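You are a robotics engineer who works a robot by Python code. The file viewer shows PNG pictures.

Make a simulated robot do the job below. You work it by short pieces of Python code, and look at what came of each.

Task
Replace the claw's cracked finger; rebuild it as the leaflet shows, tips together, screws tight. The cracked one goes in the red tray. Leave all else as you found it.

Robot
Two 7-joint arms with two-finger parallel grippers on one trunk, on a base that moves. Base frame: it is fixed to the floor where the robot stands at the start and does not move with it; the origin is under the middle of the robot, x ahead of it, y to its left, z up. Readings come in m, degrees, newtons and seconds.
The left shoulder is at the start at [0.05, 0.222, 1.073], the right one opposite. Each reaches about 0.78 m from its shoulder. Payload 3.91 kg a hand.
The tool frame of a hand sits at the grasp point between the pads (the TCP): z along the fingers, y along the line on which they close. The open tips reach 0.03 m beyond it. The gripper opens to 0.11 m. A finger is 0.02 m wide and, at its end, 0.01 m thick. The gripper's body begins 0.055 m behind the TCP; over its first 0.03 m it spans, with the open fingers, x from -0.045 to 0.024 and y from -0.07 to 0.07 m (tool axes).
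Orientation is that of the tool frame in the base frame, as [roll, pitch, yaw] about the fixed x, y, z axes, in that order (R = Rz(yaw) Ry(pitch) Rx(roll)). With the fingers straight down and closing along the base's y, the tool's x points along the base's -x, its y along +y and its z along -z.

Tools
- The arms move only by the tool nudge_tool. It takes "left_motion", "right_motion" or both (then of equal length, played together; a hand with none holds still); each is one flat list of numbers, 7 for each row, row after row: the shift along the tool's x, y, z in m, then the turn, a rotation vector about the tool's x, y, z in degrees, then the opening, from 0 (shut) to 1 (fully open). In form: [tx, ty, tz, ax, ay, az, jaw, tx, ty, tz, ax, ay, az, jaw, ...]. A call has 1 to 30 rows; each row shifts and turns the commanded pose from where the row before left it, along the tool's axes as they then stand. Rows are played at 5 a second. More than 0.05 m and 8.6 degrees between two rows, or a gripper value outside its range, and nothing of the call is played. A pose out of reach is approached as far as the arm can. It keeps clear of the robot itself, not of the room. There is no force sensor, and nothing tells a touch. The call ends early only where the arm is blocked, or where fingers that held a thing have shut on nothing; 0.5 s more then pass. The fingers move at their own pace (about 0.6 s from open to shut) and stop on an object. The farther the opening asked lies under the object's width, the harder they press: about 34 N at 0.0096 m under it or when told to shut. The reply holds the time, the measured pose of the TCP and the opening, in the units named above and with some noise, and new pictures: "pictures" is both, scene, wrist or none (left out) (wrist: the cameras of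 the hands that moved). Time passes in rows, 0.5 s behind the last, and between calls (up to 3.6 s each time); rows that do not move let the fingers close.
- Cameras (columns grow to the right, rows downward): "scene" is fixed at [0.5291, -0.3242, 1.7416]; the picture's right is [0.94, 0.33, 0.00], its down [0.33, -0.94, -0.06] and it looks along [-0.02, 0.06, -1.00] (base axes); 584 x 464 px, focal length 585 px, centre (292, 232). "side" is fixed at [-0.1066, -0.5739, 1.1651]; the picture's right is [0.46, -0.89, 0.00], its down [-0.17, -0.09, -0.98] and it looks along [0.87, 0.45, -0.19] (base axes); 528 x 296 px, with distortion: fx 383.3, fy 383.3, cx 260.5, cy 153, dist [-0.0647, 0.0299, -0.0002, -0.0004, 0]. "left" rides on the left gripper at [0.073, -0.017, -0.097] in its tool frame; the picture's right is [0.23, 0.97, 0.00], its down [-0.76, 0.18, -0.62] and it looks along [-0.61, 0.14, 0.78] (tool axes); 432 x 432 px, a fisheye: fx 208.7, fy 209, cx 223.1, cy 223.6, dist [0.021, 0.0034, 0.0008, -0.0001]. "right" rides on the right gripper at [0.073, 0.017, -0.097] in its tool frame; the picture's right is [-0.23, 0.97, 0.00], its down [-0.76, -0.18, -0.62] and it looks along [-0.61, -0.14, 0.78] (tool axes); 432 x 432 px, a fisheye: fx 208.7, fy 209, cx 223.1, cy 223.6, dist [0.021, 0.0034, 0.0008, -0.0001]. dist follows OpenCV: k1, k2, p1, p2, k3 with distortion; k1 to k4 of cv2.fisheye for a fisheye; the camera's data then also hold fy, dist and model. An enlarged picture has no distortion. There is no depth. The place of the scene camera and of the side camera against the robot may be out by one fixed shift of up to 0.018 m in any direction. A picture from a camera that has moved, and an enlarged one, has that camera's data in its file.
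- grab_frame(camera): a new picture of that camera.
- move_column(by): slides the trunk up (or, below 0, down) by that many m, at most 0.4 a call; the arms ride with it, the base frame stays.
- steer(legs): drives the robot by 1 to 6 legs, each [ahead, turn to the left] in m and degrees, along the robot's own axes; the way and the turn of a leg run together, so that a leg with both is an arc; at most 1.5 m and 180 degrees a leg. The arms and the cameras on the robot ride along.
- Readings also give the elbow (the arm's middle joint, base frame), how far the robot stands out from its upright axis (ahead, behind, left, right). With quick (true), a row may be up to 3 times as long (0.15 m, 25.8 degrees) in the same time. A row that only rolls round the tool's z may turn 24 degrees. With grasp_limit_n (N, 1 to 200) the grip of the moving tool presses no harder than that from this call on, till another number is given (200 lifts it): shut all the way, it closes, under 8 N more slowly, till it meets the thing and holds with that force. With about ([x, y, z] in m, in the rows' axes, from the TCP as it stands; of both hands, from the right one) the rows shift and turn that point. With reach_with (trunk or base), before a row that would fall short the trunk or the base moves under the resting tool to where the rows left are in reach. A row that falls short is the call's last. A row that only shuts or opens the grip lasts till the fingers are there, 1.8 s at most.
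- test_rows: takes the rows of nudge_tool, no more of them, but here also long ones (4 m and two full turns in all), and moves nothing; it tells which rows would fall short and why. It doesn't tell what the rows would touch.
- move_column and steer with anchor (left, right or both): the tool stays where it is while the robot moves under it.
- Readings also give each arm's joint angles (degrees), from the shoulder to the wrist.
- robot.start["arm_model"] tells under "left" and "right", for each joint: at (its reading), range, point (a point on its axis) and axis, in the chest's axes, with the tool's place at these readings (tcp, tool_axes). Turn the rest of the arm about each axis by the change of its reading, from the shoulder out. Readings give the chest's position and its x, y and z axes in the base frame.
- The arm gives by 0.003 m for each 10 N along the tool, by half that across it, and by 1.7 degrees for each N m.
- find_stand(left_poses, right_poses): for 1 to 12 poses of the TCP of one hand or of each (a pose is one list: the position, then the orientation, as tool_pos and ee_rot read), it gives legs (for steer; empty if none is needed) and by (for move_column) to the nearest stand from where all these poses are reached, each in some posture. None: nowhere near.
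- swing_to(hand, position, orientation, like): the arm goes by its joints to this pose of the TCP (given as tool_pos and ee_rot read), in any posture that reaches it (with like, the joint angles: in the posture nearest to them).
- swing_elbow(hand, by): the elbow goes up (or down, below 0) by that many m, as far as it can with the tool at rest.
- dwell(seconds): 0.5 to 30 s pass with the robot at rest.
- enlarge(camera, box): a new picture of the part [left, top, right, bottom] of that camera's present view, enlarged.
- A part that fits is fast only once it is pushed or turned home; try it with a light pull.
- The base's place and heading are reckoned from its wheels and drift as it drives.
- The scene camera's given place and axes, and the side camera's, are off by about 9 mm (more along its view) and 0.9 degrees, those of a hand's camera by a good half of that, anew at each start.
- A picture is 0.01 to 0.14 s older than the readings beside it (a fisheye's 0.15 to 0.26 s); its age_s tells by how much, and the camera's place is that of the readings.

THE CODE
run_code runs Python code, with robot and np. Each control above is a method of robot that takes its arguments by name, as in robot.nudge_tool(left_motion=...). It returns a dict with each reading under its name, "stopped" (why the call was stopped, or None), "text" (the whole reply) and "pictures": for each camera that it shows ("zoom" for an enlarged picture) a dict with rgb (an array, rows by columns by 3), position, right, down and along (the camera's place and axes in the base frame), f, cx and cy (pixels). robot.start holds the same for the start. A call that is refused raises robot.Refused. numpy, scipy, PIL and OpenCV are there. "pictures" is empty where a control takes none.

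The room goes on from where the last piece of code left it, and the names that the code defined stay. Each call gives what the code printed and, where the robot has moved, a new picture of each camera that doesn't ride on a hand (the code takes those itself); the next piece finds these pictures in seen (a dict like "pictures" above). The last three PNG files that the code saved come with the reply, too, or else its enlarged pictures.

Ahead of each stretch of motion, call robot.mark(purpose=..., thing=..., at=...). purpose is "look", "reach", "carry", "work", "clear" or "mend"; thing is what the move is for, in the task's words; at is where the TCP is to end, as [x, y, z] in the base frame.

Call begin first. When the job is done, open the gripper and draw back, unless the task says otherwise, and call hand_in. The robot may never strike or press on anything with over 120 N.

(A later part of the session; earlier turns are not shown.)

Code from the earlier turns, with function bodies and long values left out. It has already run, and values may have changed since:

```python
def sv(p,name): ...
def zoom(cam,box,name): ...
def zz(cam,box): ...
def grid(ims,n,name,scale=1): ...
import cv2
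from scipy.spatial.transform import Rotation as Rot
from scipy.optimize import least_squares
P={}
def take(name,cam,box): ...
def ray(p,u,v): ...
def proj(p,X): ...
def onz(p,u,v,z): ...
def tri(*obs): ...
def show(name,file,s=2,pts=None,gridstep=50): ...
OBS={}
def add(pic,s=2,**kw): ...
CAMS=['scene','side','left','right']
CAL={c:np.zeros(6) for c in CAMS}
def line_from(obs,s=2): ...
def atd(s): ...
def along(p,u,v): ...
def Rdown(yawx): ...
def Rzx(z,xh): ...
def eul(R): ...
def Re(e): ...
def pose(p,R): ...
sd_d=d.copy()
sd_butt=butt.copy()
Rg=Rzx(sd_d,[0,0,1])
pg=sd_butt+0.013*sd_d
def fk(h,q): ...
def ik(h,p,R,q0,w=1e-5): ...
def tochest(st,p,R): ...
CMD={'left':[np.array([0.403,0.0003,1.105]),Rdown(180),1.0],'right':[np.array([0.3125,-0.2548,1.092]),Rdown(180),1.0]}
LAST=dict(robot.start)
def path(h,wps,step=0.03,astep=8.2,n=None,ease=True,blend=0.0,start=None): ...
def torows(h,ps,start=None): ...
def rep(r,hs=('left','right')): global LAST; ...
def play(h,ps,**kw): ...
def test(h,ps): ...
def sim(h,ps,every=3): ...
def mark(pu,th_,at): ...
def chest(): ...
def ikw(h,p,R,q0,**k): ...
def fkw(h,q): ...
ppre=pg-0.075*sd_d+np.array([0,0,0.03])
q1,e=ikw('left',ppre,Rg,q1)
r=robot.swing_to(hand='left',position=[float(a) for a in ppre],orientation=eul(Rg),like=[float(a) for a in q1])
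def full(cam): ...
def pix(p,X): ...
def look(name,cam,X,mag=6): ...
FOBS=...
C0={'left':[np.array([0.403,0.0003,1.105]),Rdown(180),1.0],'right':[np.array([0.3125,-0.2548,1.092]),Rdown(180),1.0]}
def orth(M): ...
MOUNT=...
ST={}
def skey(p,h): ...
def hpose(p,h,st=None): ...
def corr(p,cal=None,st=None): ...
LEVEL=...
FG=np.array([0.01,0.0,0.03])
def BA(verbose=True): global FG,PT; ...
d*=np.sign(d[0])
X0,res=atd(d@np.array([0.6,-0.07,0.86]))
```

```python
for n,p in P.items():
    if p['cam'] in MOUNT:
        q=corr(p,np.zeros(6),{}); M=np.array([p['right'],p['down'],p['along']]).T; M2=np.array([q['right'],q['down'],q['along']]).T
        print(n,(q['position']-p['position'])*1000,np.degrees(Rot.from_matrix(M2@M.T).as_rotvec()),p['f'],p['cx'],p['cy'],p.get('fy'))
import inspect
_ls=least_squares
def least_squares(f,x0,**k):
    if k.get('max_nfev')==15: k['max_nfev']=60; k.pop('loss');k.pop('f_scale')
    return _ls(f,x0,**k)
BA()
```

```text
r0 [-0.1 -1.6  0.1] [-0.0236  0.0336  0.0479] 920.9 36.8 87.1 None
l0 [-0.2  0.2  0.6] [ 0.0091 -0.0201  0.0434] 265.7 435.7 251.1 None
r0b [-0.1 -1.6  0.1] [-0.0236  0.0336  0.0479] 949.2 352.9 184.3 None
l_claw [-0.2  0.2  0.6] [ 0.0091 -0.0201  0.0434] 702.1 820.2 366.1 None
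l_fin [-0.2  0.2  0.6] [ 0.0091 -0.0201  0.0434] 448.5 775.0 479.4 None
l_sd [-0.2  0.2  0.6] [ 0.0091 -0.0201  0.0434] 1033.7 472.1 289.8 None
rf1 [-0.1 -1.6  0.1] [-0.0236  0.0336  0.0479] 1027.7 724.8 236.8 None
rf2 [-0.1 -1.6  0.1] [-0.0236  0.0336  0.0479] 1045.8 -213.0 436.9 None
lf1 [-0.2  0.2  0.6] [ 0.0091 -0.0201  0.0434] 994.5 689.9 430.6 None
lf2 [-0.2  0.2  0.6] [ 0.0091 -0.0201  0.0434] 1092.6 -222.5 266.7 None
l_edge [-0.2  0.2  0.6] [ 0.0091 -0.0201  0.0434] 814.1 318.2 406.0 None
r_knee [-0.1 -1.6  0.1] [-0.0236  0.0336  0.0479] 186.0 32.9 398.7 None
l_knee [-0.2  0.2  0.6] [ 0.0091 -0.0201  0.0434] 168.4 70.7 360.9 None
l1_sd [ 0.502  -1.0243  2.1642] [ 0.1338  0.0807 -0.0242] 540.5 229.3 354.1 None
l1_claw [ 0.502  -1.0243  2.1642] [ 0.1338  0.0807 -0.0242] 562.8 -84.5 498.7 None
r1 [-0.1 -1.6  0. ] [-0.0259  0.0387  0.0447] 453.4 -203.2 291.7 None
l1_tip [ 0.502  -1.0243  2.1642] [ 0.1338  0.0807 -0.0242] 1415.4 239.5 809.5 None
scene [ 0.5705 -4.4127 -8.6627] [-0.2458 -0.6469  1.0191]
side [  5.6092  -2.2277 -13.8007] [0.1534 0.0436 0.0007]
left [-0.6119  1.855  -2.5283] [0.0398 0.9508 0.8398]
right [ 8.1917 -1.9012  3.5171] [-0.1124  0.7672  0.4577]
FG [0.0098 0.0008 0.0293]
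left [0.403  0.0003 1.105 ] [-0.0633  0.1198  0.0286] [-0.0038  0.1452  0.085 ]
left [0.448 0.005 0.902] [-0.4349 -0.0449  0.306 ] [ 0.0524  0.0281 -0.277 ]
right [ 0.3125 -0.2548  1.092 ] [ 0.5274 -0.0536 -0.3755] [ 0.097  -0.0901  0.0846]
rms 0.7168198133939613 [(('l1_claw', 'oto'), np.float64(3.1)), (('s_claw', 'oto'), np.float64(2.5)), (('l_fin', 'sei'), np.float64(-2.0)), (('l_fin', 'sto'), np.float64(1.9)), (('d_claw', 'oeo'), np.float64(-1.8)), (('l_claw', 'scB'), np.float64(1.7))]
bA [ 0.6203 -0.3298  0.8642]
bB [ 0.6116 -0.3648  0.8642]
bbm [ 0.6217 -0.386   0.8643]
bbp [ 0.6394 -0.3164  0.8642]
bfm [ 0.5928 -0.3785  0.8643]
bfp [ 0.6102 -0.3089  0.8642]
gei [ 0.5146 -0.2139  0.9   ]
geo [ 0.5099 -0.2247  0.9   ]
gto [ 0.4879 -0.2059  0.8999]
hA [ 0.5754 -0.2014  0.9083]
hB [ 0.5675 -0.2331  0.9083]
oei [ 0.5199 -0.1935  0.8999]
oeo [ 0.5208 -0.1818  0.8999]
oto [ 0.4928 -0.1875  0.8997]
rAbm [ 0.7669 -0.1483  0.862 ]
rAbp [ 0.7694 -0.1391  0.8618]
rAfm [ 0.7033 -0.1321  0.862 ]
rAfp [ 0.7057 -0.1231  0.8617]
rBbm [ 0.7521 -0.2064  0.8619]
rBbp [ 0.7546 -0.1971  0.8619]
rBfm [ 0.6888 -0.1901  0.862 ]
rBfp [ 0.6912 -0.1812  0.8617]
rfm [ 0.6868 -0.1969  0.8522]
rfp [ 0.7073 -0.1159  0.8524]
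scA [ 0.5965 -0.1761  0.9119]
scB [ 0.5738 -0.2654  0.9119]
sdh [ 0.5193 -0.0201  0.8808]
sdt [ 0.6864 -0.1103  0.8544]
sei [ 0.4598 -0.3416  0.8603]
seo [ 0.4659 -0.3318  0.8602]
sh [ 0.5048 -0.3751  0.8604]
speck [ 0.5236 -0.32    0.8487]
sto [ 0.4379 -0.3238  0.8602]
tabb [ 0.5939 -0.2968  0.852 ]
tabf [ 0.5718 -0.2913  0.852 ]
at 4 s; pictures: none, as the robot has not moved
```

```python
ns,cs,d=line_from([('s_sd',(490,492),(813,827)),('l_sd',(373,514),(189,724)),('d_sd',(610,298),(962,248)),('l1_tip',(290,450),(274,638))])
d*=np.sign(d[0]); print(d,np.degrees(np.arctan2(d[1],d[0])),np.degrees(np.arcsin(d[2])))
X0,res=atd(d@np.array([0.6,-0.07,0.86])); print(X0,res); sd_butt=X0+d*along('s_sd',104,87)[0]; sd_tip=X0+d*along('s_sd',871,887)[0]; print('butt',sd_butt,'tip',sd_tip,np.linalg.norm(sd_tip-sd_butt))
for n,uv in dict(g1=(229,89),g2=(100,222),m1=(352,213),m2=(216,346)).items(): print(n,along('s_sd',*uv))
for n,uv in dict(g1=(195,283),g2=(220,441),m1=(330,264),m2=(350,420),f1=(555,247),f2=(575,371)).items(): print('side',n,along('d_sd',*uv))
for n,uv in dict(g1=(277,515),g2=(446,530)).items(): print('l1',n,along('l1_sd',*uv))
ZT=0.8485
e1=onz(corr('s_edge'),692/2,0,ZT);e2=onz(corr('s_edge'),97/2,464,ZT); th=-np.arctan2(*(e1-e2)[:2]); U=np.array([np.cos(th),np.sin(th),0]); V=np.array([-U[1],U[0],0]); Z=np.array([0,0,1.])
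print(np.degrees(th),'butt past edge',(sd_butt-e1)@U,[(onz(corr('l1_sd'),u/2,v/2,ZT)-e1)@U for u,v in((0,778),(820,766))])
sd_d=d.copy(); Rg=Rzx(sd_d,Z); pg=sd_butt+0.012*sd_d
for c in ([-.02,-.06,-.055],[-.024,-.06,-.072],[-.045,-.018,-.066],[-.01,0,.03],[-.013,-.045,-.045]):
    X=pg+Rg@c; print(c,'past edge',round((X-e1)@U,4),'above',round(X[2]-ZT,4))
t,R=hpose(P['d1'],'left'); show('d1','a.png',3) 
show(corr('d1'),'a.png',3,pts=[t+R@np.array(c) for c in ([-.02,.06,-.055],[.02,.06,-.055],[-.024,.06,-.072],[.024,.06,-.072],[-.045,.018,-.066],[.02,-.06,-.055])])
```

```text
[ 0.8857 -0.4591 -0.0686] -27.39928658204428 -3.9355689827627827
[ 0.6019 -0.0663  0.8604] [-0.0005 -0.0458  0.016  -0.0398  0.0001]
butt [ 0.5049 -0.016   0.8679] tip [ 0.6867 -0.1103  0.8538] 0.20530000000000007
g1 (np.float64(-0.0929), np.float64(0.0164))
g2 (np.float64(-0.0927), np.float64(-0.0167))
m1 (np.float64(-0.0608), np.float64(0.0168))
m2 (np.float64(-0.0612), np.float64(-0.0172))
side g1 (np.float64(-0.0904), np.float64(0.0141))
side g2 (np.float64(-0.0889), np.float64(-0.0166))
side m1 (np.float64(-0.0624), np.float64(0.0143))
side m2 (np.float64(-0.062), np.float64(-0.0164))
side f1 (np.float64(-0.0137), np.float64(0.0118))
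side f2 (np.float64(-0.0126), np.float64(-0.0135))
l1 g1 (np.float64(-0.0896), np.float64(0.0168))
l1 g2 (np.float64(-0.0884), np.float64(-0.0158))
-14.160038434505513 butt past edge 0.026238382338019922 [np.float64(0.001073444522770328), np.float64(0.0003384840455002624)]
[-0.02, -0.06, -0.055] past edge -0.0031 above 0.0024
[-0.024, -0.06, -0.072] past edge -0.0199 above -0.0004
[-0.045, -0.018, -0.066] past edge -0.0251 above -0.0217
[-0.01, 0, 0.03] past edge 0.0664 above 0.0066
[-0.013, -0.045, -0.045] past edge 0.0036 above 0.0087
at 4 s; pictures: a.png
```

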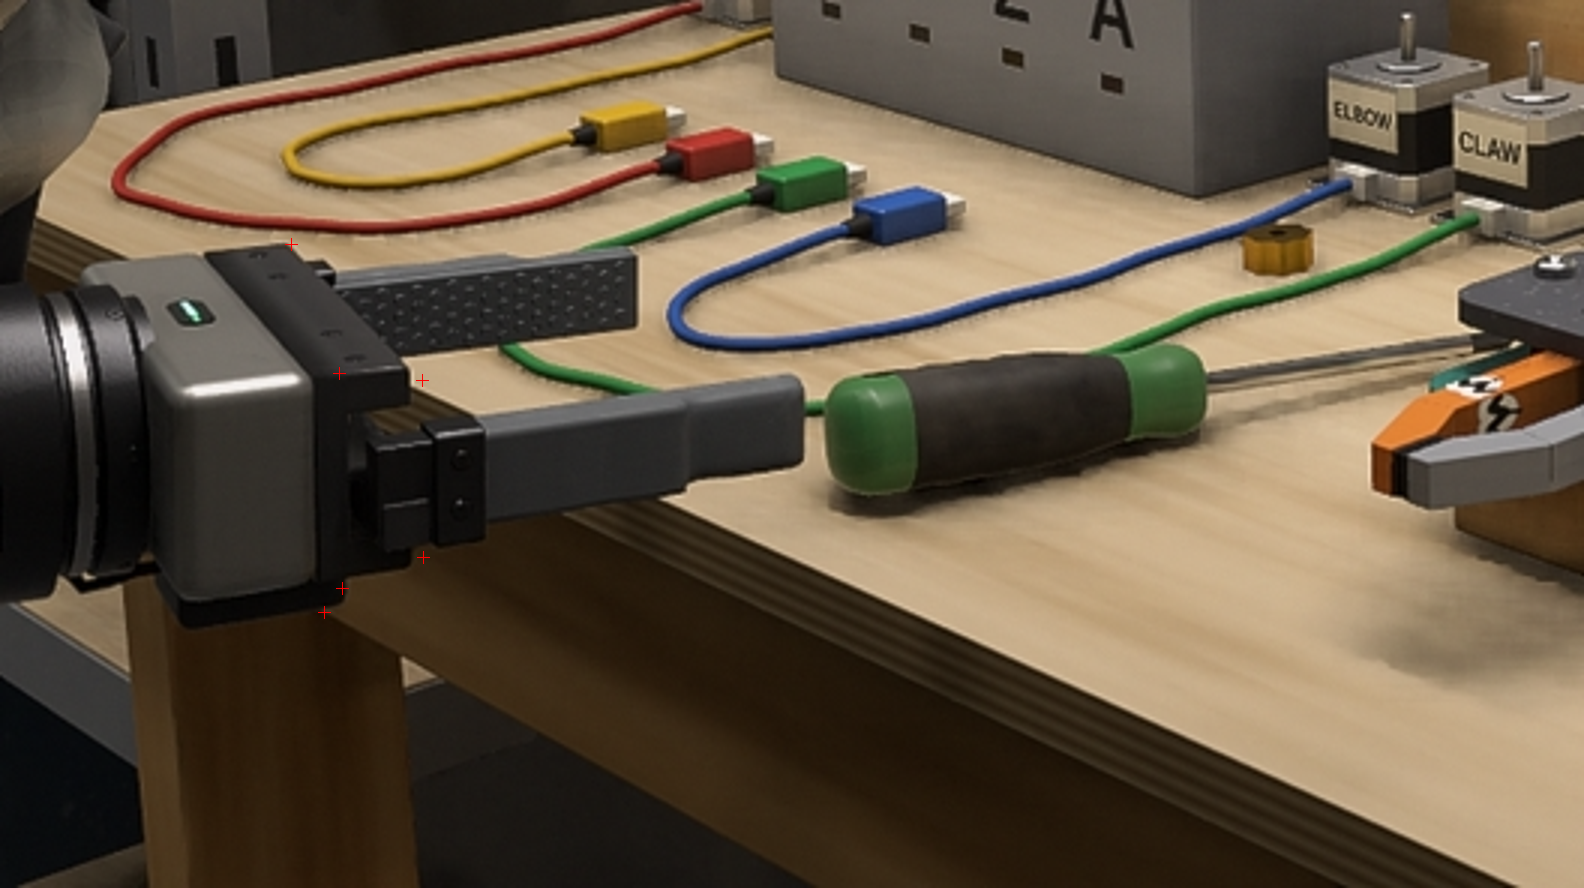

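```python
sd_butt=sd_butt-0.0011*Z; sd_tip=sd_tip-0.0008*Z; sd_d=(sd_tip-sd_butt)/np.linalg.norm(sd_tip-sd_butt)
Rg=Rzx(sd_d,Z); pg=sd_butt+0.0135*sd_d
ps=path('left',[(pg-0.04*sd_d+0.002*Z,Rg,0.55),(pg,Rg,0.45)],step=0.018,blend=0.7)
print(len(ps),test('left',ps))
mark('reach','screwdriver',pg)
r=play('left',ps)
look('d2','side',pg+0.05*sd_d,4); look('s2','scene',pg+0.05*sd_d,3); look('l2','left',pg+0.05*sd_d,3)
t,R=CMD['left'][:2]; ax=[t+R[:,2]*s for s in(-0.0135,0.03,0.09,0.14,0.1918)]
show(corr('d2'),'a.png',3,ax);show(corr('s2'),'b.png',2,ax);show(corr('l2'),'c.png',2,ax)
```

```text
6 every row is in reach
t=6.1 left pos [0.5172, -0.0235, 0.8657] dp [ 0.4 -1.3 -0.2] dr [-0.02 -0.05  0.2 ] w 0.0492 q [51.3, 27.0, -83.4, 104.6, -33.2, -49.0, -89.9] chest [0.0001, -0.0007, 1.0731]
at 6 s; pictures: scene, side, a.png, b.png, c.png
```

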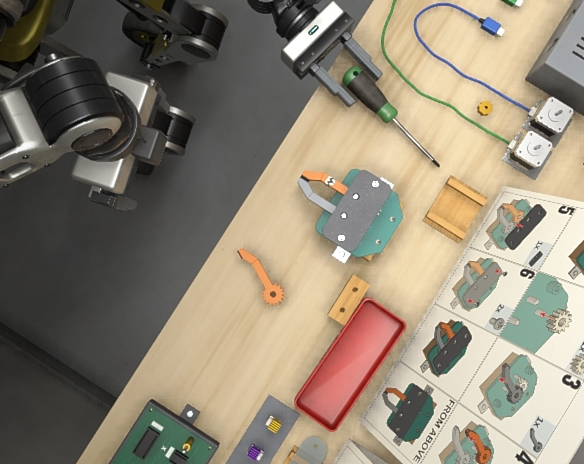

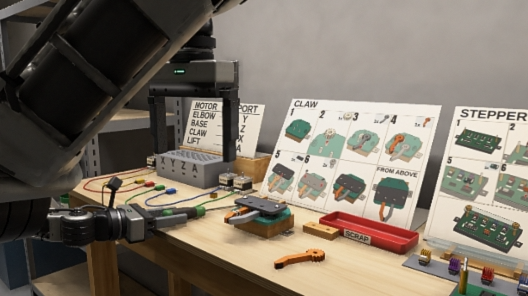

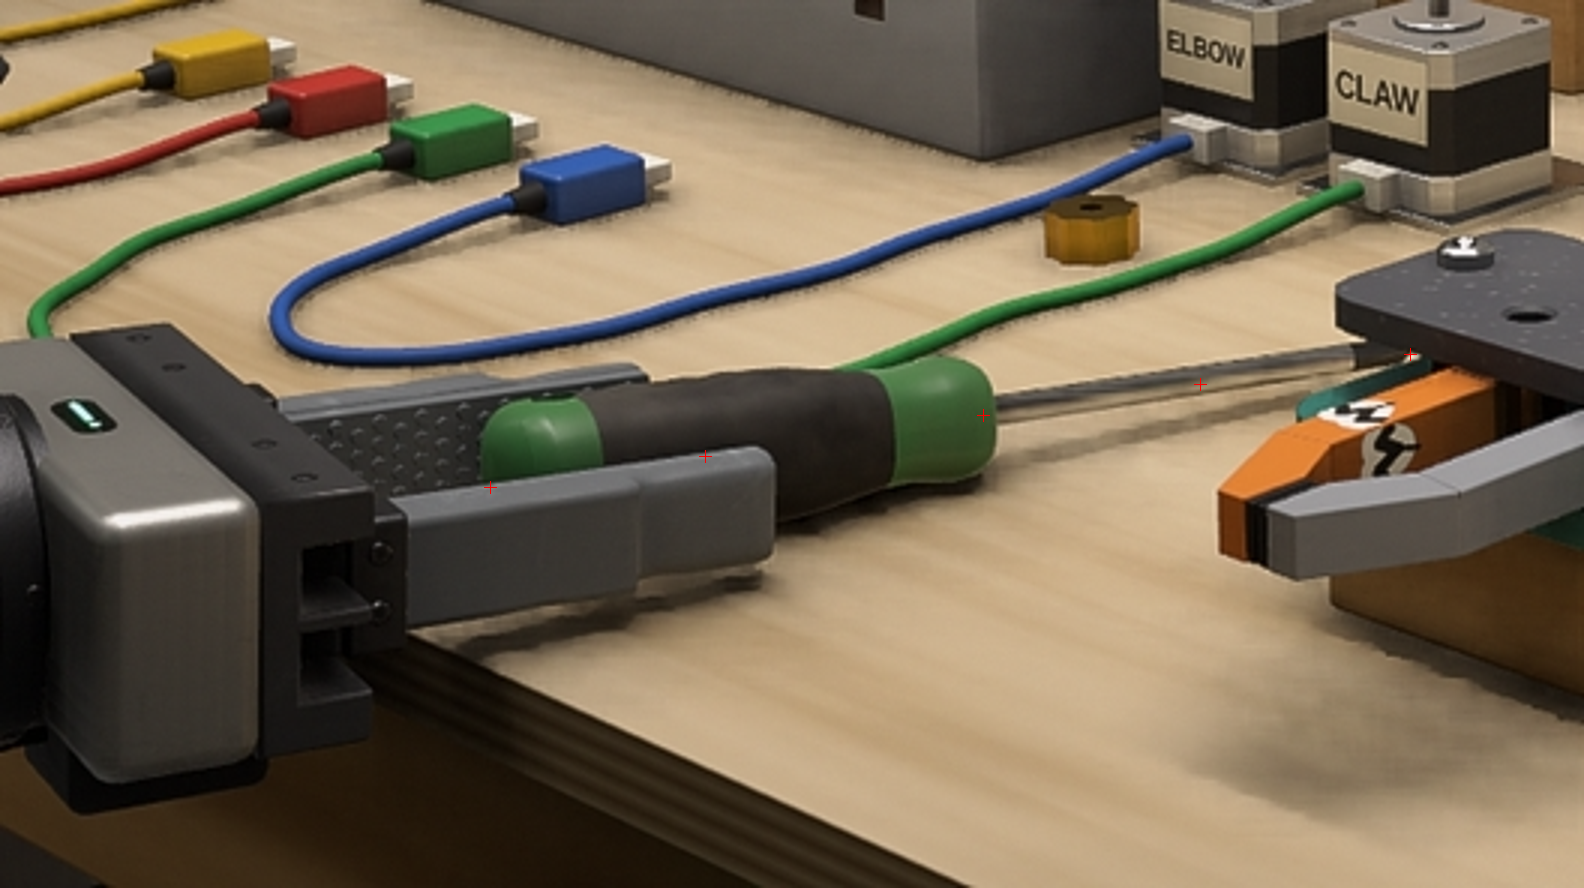

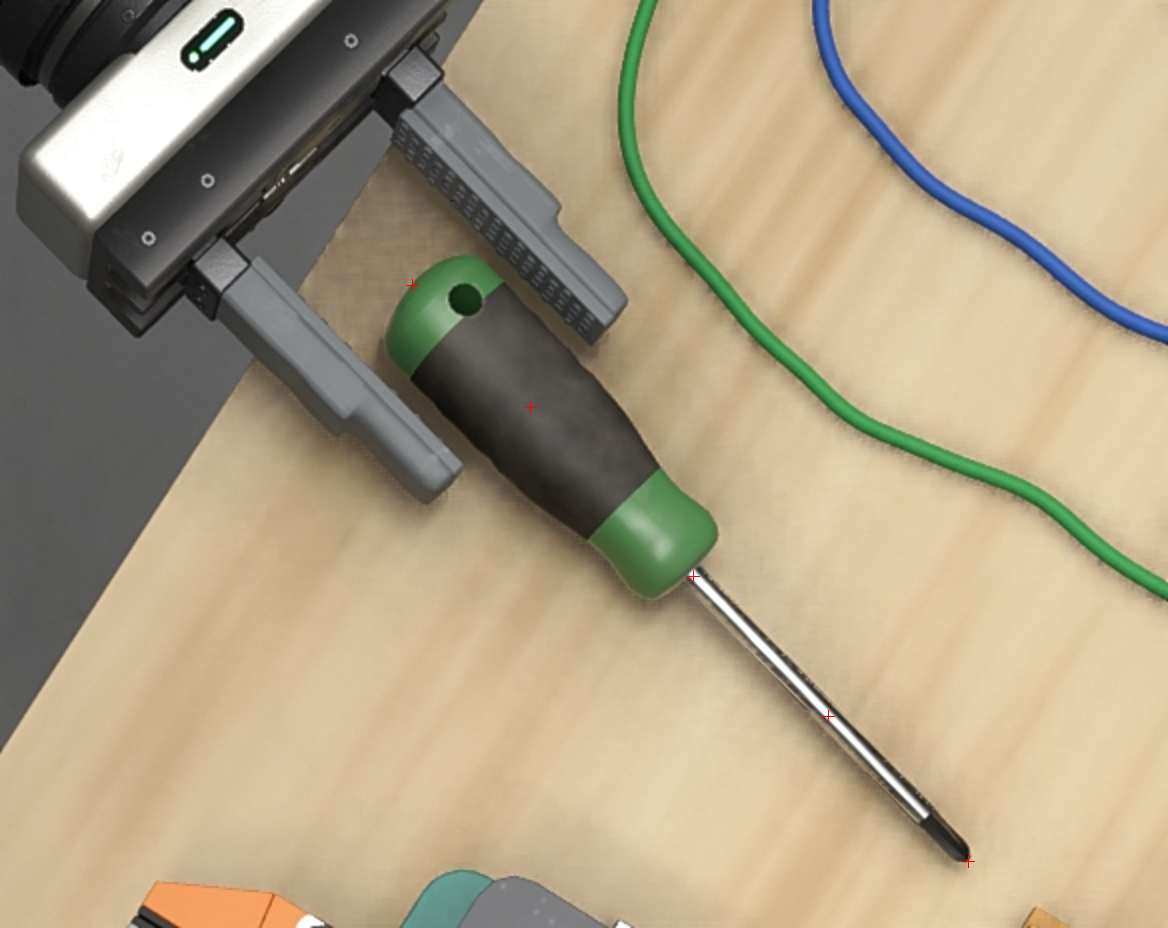

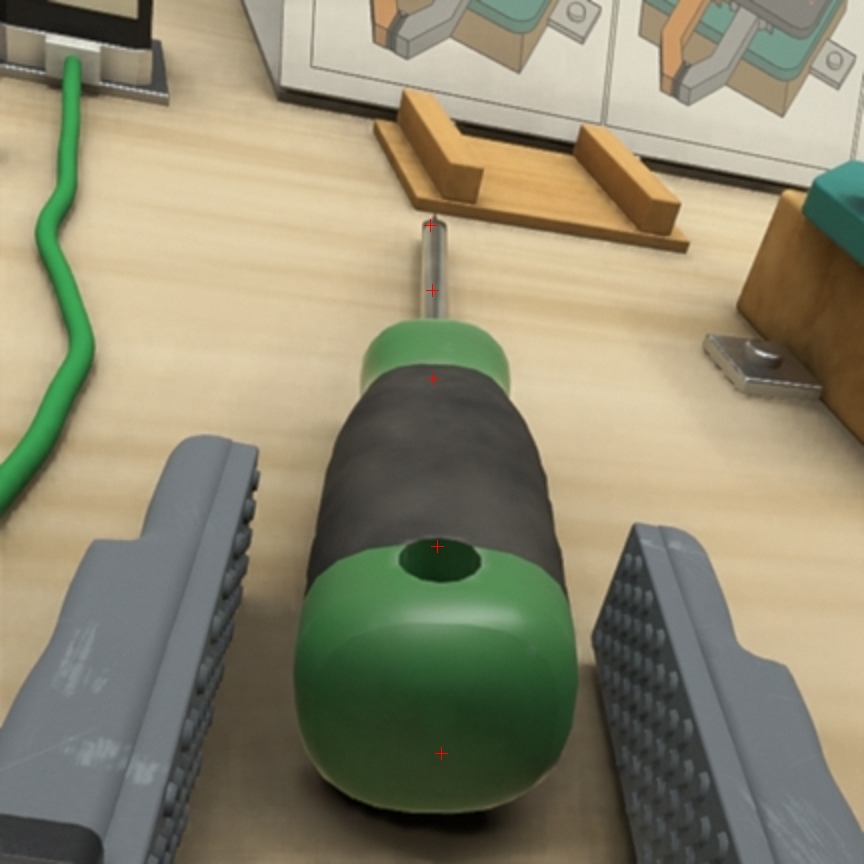

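```python
def ortho(p,C,z,half=0.008,n=400,yaw=0):
    # top view, base x to the right (turned by yaw), y up
    q=corr(p); g=(np.arange(n)+.5)/n*2*half-half; a=np.radians(yaw); ex=np.array([np.cos(a),np.sin(a),0]); ey=np.array([-ex[1],ex[0],0])
    X=np.array([C[0],C[1],z])+g[None,:,None]*ex-g[:,None,None]*ey; uv=(proj(q,X)-0.5).astype(np.float32)
    return cv2.remap(q['rgb'],uv[...,0],uv[...,1],cv2.INTER_CUBIC)
ims=[]
for n in('scA','scB'):
    look('s_'+n,'scene',PT[n],14); ims.append(ortho('s_'+n,PT[n],PT[n][2]))
grid(ims,2,'a.png',1.5)
PG=(pg.copy(),Rg.copy())
r=play('left',[(pg,Rg,0.0)],grasp_limit_n=200)
mark('carry','screwdriver',pg+0.117*Z)
c0=chest()[0]
r=robot.move_column(by=0.117)
dz=r['chest position'][2]-c0[2]
for h in CMD: CMD[h]=[CMD[h][0]+dz*Z,CMD[h][1],CMD[h][2]]
rep(r); print(r['stands out'])
t,R=CMD['left'][:2]; ax=[t+R[:,2]*s for s in(-0.0135,0.03,0.09,0.14,0.1918)]
look('d3','side',ax[2],3); look('l3','left',ax[-1],8)
show(corr('d3'),'b.png',3,ax);show(corr('l3'),'c.png',2,ax)
```

```text
t=7.0 left pos [0.5172, -0.0236, 0.8657] dp [ 0.4 -1.4 -0.2] dr [-0.03 -0.04  0.1 ] w 0.0324 q [51.4, 27.0, -83.4, 104.6, -33.2, -49.0, -89.9] chest [0.0001, -0.0007, 1.0731] 
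t=9.0 left pos [0.5179, -0.0224, 0.9832] dp [ 1.1 -0.2 -1. ] dr [0.04 0.14 0.1 ] w 0.0324 q [52.1, 27.0, -84.4, 104.5, -33.1, -49.4, -89.1] chest [-0.0007, 0.0009, 1.1914] 
t=9.0 right pos [0.3123, -0.2553, 1.2067] dp [-0.2 -0.5 -3.6] dr [0.1 0.  0.1] w 0.11 q [-9.2, 128.9, 37.2, 118.0, -45.1, 90.4, -135.6] chest [-0.0007, 0.0009, 1.1914] 
[0.557, 0.293, 0.397, 0.52]
at 9 s; pictures: scene, side, a.png, b.png, c.png
```

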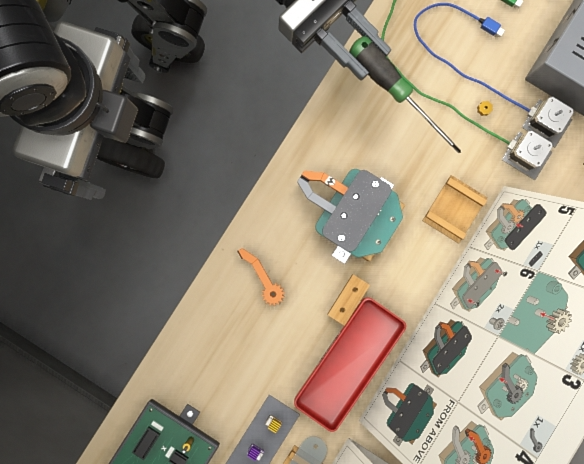

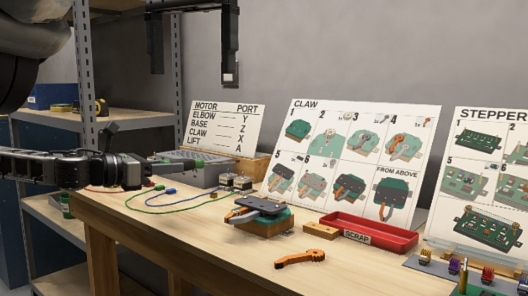

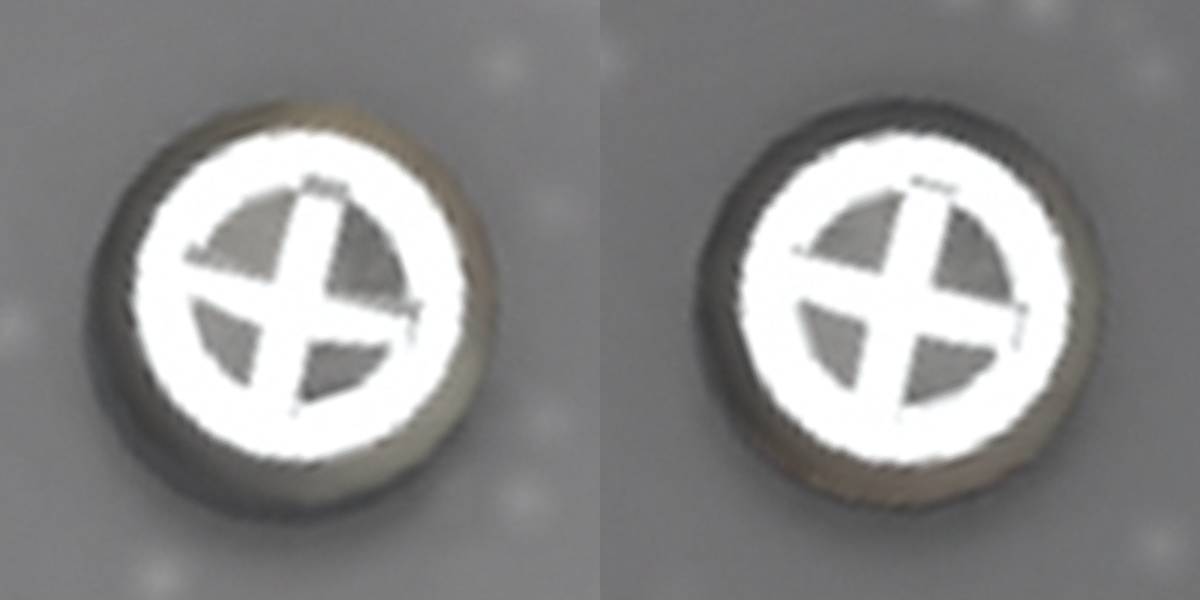

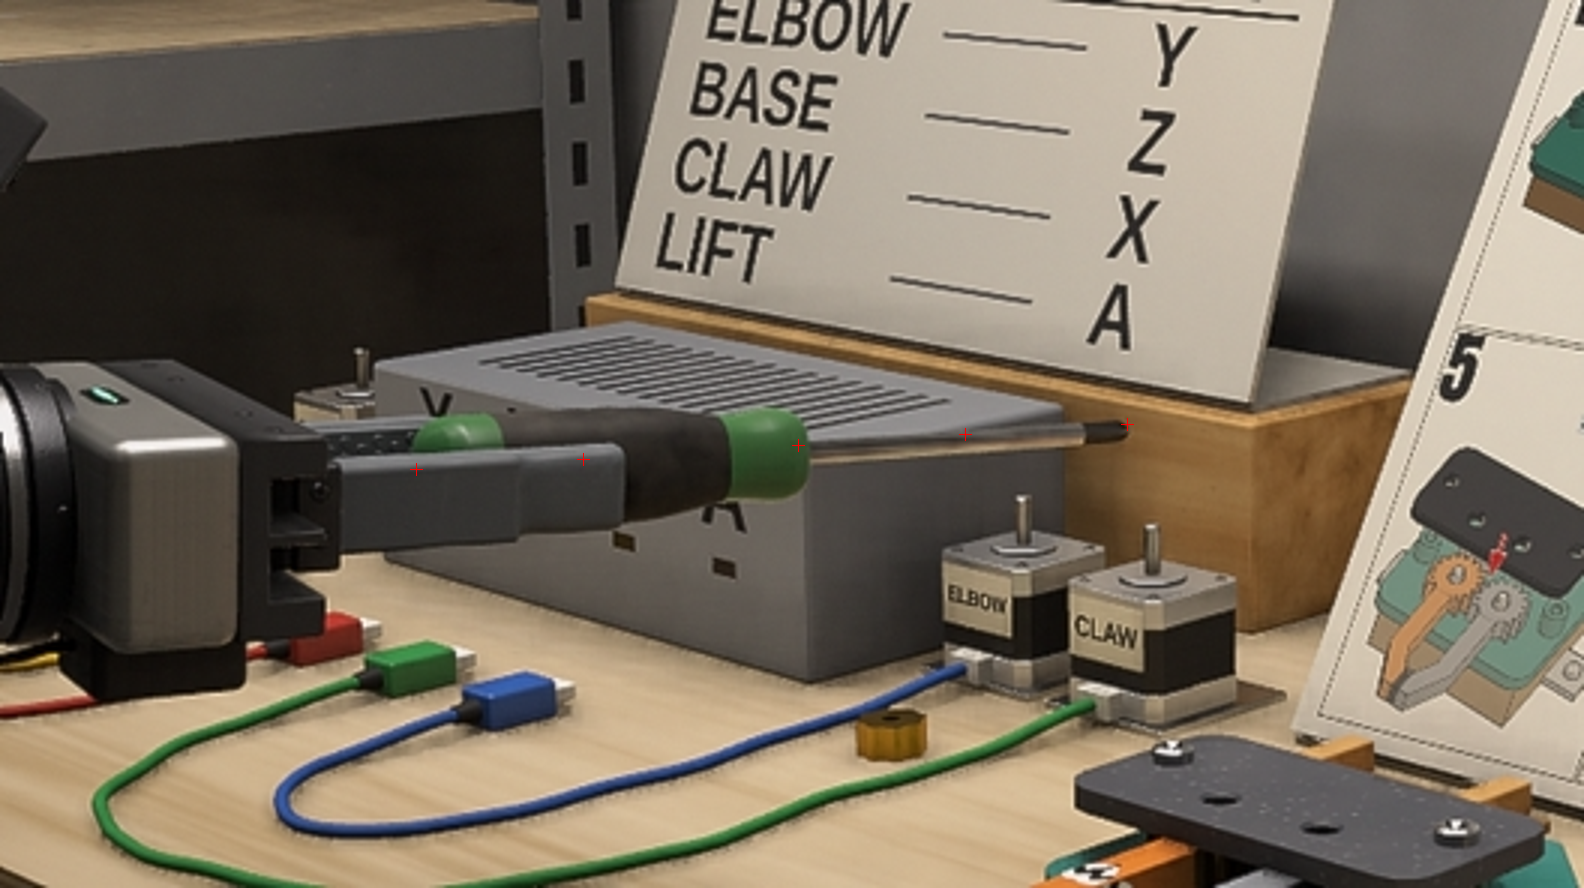

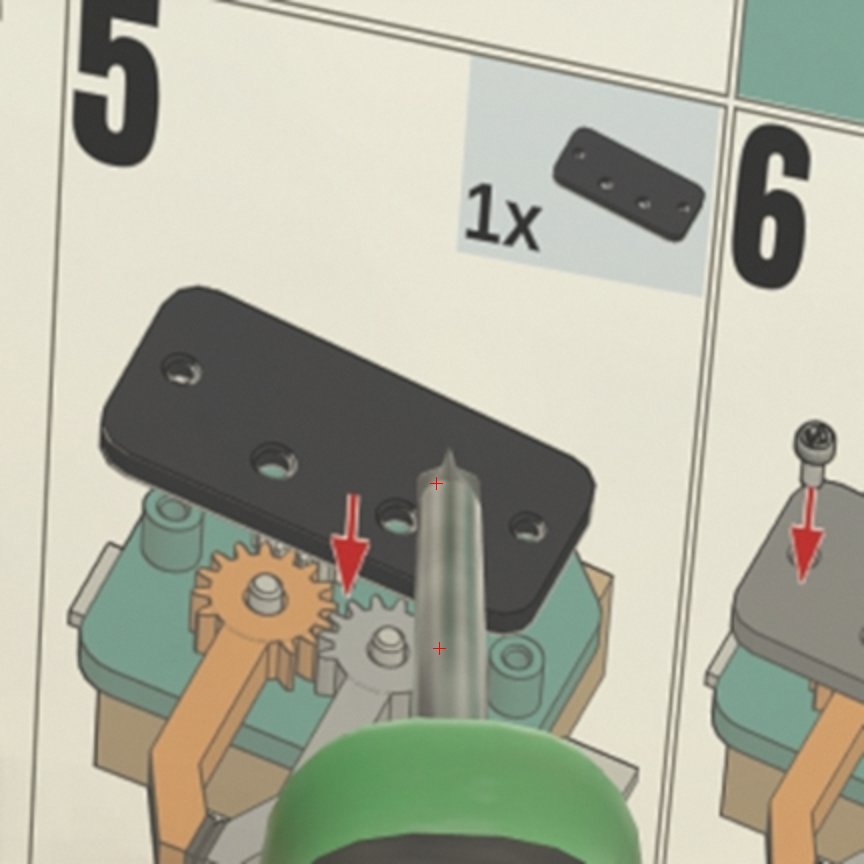

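```python
for h in CMD: CMD[h]=[CMD[h][0]-0.0013*Z,CMD[h][1],CMD[h][2]]
ps=path('left',[(np.array([0.369,0.056,1.16]),Rdown(0),0.0)],astep=7.5)
print(len(ps)); sim('left',ps); tx=test('left',ps); print(tx)
# plan the drive: two arcs and a short straight
def endpose(legs):
    x=y=h=0
    for l,t in legs:
        t=np.radians(t); s=np.linspace(0,1,201); hh=h+t*(s[1:]+s[:-1])/2; x+=l*np.cos(hh).mean(); y+=l*np.sin(hh).mean(); h+=t
    return np.array([x,y,np.degrees(h)])
s=_ls(lambda v:endpose([[0.04,v[0]],[v[1],-14.2-v[0]]])[:2]-[0.227,-0.135],[-45,0.2],x_scale=[10,.1]); print(s.x,endpose([[0.04,s.x[0]],[s.x[1],-14.2-s.x[0]]]))
if 'every row' in tx:
    mark('carry','screwdriver',[0.5965,-0.1761,1.16]); r=play('left',ps); print(r['stands out'])
```

```text
13
0 [ 54.  28. -85. 108. -25. -53. -93.] 0.0 tip [ 0.5366 -0.0319  0.987 ] wrist [0.3415 0.0653 1.0166]
3 [  66.   29.  -80.  122.   15.  -75. -105.] 0.0 tip [ 0.4974 -0.009   1.0207] wrist [0.3194 0.0639 1.1276]
6 [  76.   25.  -68.  122.   49.  -96. -106.] 0.0 tip [0.4541 0.0143 1.0564] wrist [0.3221 0.0595 1.2264]
9 [  82.   20.  -59.  113.   76. -114. -101.] 0.0 tip [0.408  0.0375 1.0953] wrist [0.3436 0.0559 1.3048]
12 [  96.   22.  -66.  103.  102. -114.  -94.] 0.0 tip [0.369 0.056 1.13 ] wrist [0.369 0.056 1.35 ]
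every row is in reach
[-49.3606   0.2292] [  0.227  -0.135 -14.2  ]
t=12.0 left pos [0.3688, 0.055, 1.1605] dp [-0.2 -1.   0.5] dr [ 0.1  0.  -0. ] w 0.0325 q [100.4, 23.0, -70.7, 103.3, 105.5, -110.0, -95.3] chest [-0.0009, 0.0009, 1.1915] 
[0.47, 0.293, 0.384, 0.52]
at 12 s; pictures: scene, side
```

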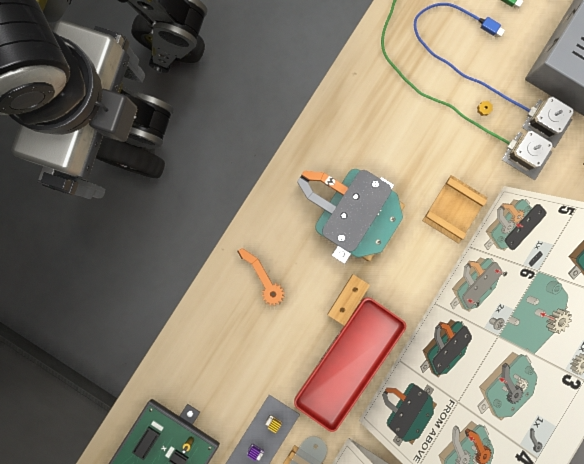

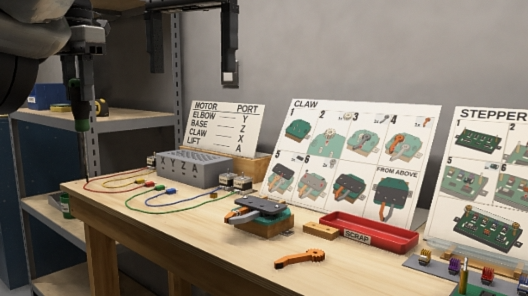

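```python
mark('carry','screwdriver',[0.5965,-0.1761,1.16])
CB={h:list(CMD[h]) for h in CMD}
r=robot.steer(legs=[[0.04,-49.4],[0.229,35.2]])
print(r['text'])
bx,by,bh=r['robot x, y, heading']; Rb=Rot.from_euler('z',bh,degrees=True).as_matrix()
for h in CMD: CMD[h]=[Rb@CB[h][0]+[bx,by,0],Rb@CB[h][1],CB[h][2]]
rep(r)
t,R=CMD['left'][:2]; ax=[t+R[:,2]*s for s in(0.09,0.14,0.1918)]
look('d4','side',ax[2]-0.02*Z,4); look('l4','left',PT['hA'],4); look('r4','right',PT['hB'],4)
show(corr('d4'),'a.png',3,ax);show(corr('l4'),'b.png',2,[PT[k] for k in('scA','scB','hA','hB')]);show(corr('r4'),'c.png',2,[PT[k] for k in('scA','scB','hA','hB')])
```

```text
time_s: 16.9
left_tool_pos: [0.5968, -0.1738, 1.1613]
left_ee_rot: [180.0, -0.1, -14.6]
left_gripper_width: 0.0325
left_joint angles: [100.3, 22.9, -70.7, 103.4, 105.4, -110.1, -95.2]
left_elbow: [0.6196, 0.0938, 1.2456]
right_tool_pos: [0.463, -0.4596, 1.2089]
right_ee_rot: [180.0, 0.1, 165.2]
right_gripper_width: 0.11
right_joint angles: [-9.2, 128.8, 37.3, 117.8, -45.1, 90.6, -135.6]
right_elbow: [0.205, -0.5911, 1.3834]
trunk travel left (down, up): [-0.432, 0.05]
robot x, y, heading: [0.2232, -0.1328, -14.7]
stands out: [0.47, 0.293, 0.383, 0.52]
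chest position: [0.2255, -0.1342, 1.1916]
chest axes: [[0.9673, -0.2537, -0.0001], [0.2537, 0.9673, -0.0001], [0.0001, 0.0, 1.0]]
t=16.9 left pos [0.5968, -0.1738, 1.1613] dp [ 2.5 -1.5  1.3] dr [-0.03 -0.1   0.1 ] w 0.0325 q [100.3, 22.9, -70.7, 103.4, 105.4, -110.1, -95.2] chest [0.2255, -0.1342, 1.1916] 
t=16.9 right pos [0.463, -0.4596, 1.2089] dp [ 2.2 -1.  -0.1] dr [-0.03 -0.1  -0.1 ] w 0.11 q [-9.2, 128.8, 37.3, 117.8, -45.1, 90.6, -135.6] chest [0.2255, -0.1342, 1.1916]
at 17 s; pictures: scene, side, a.png, b.png, c.png
```

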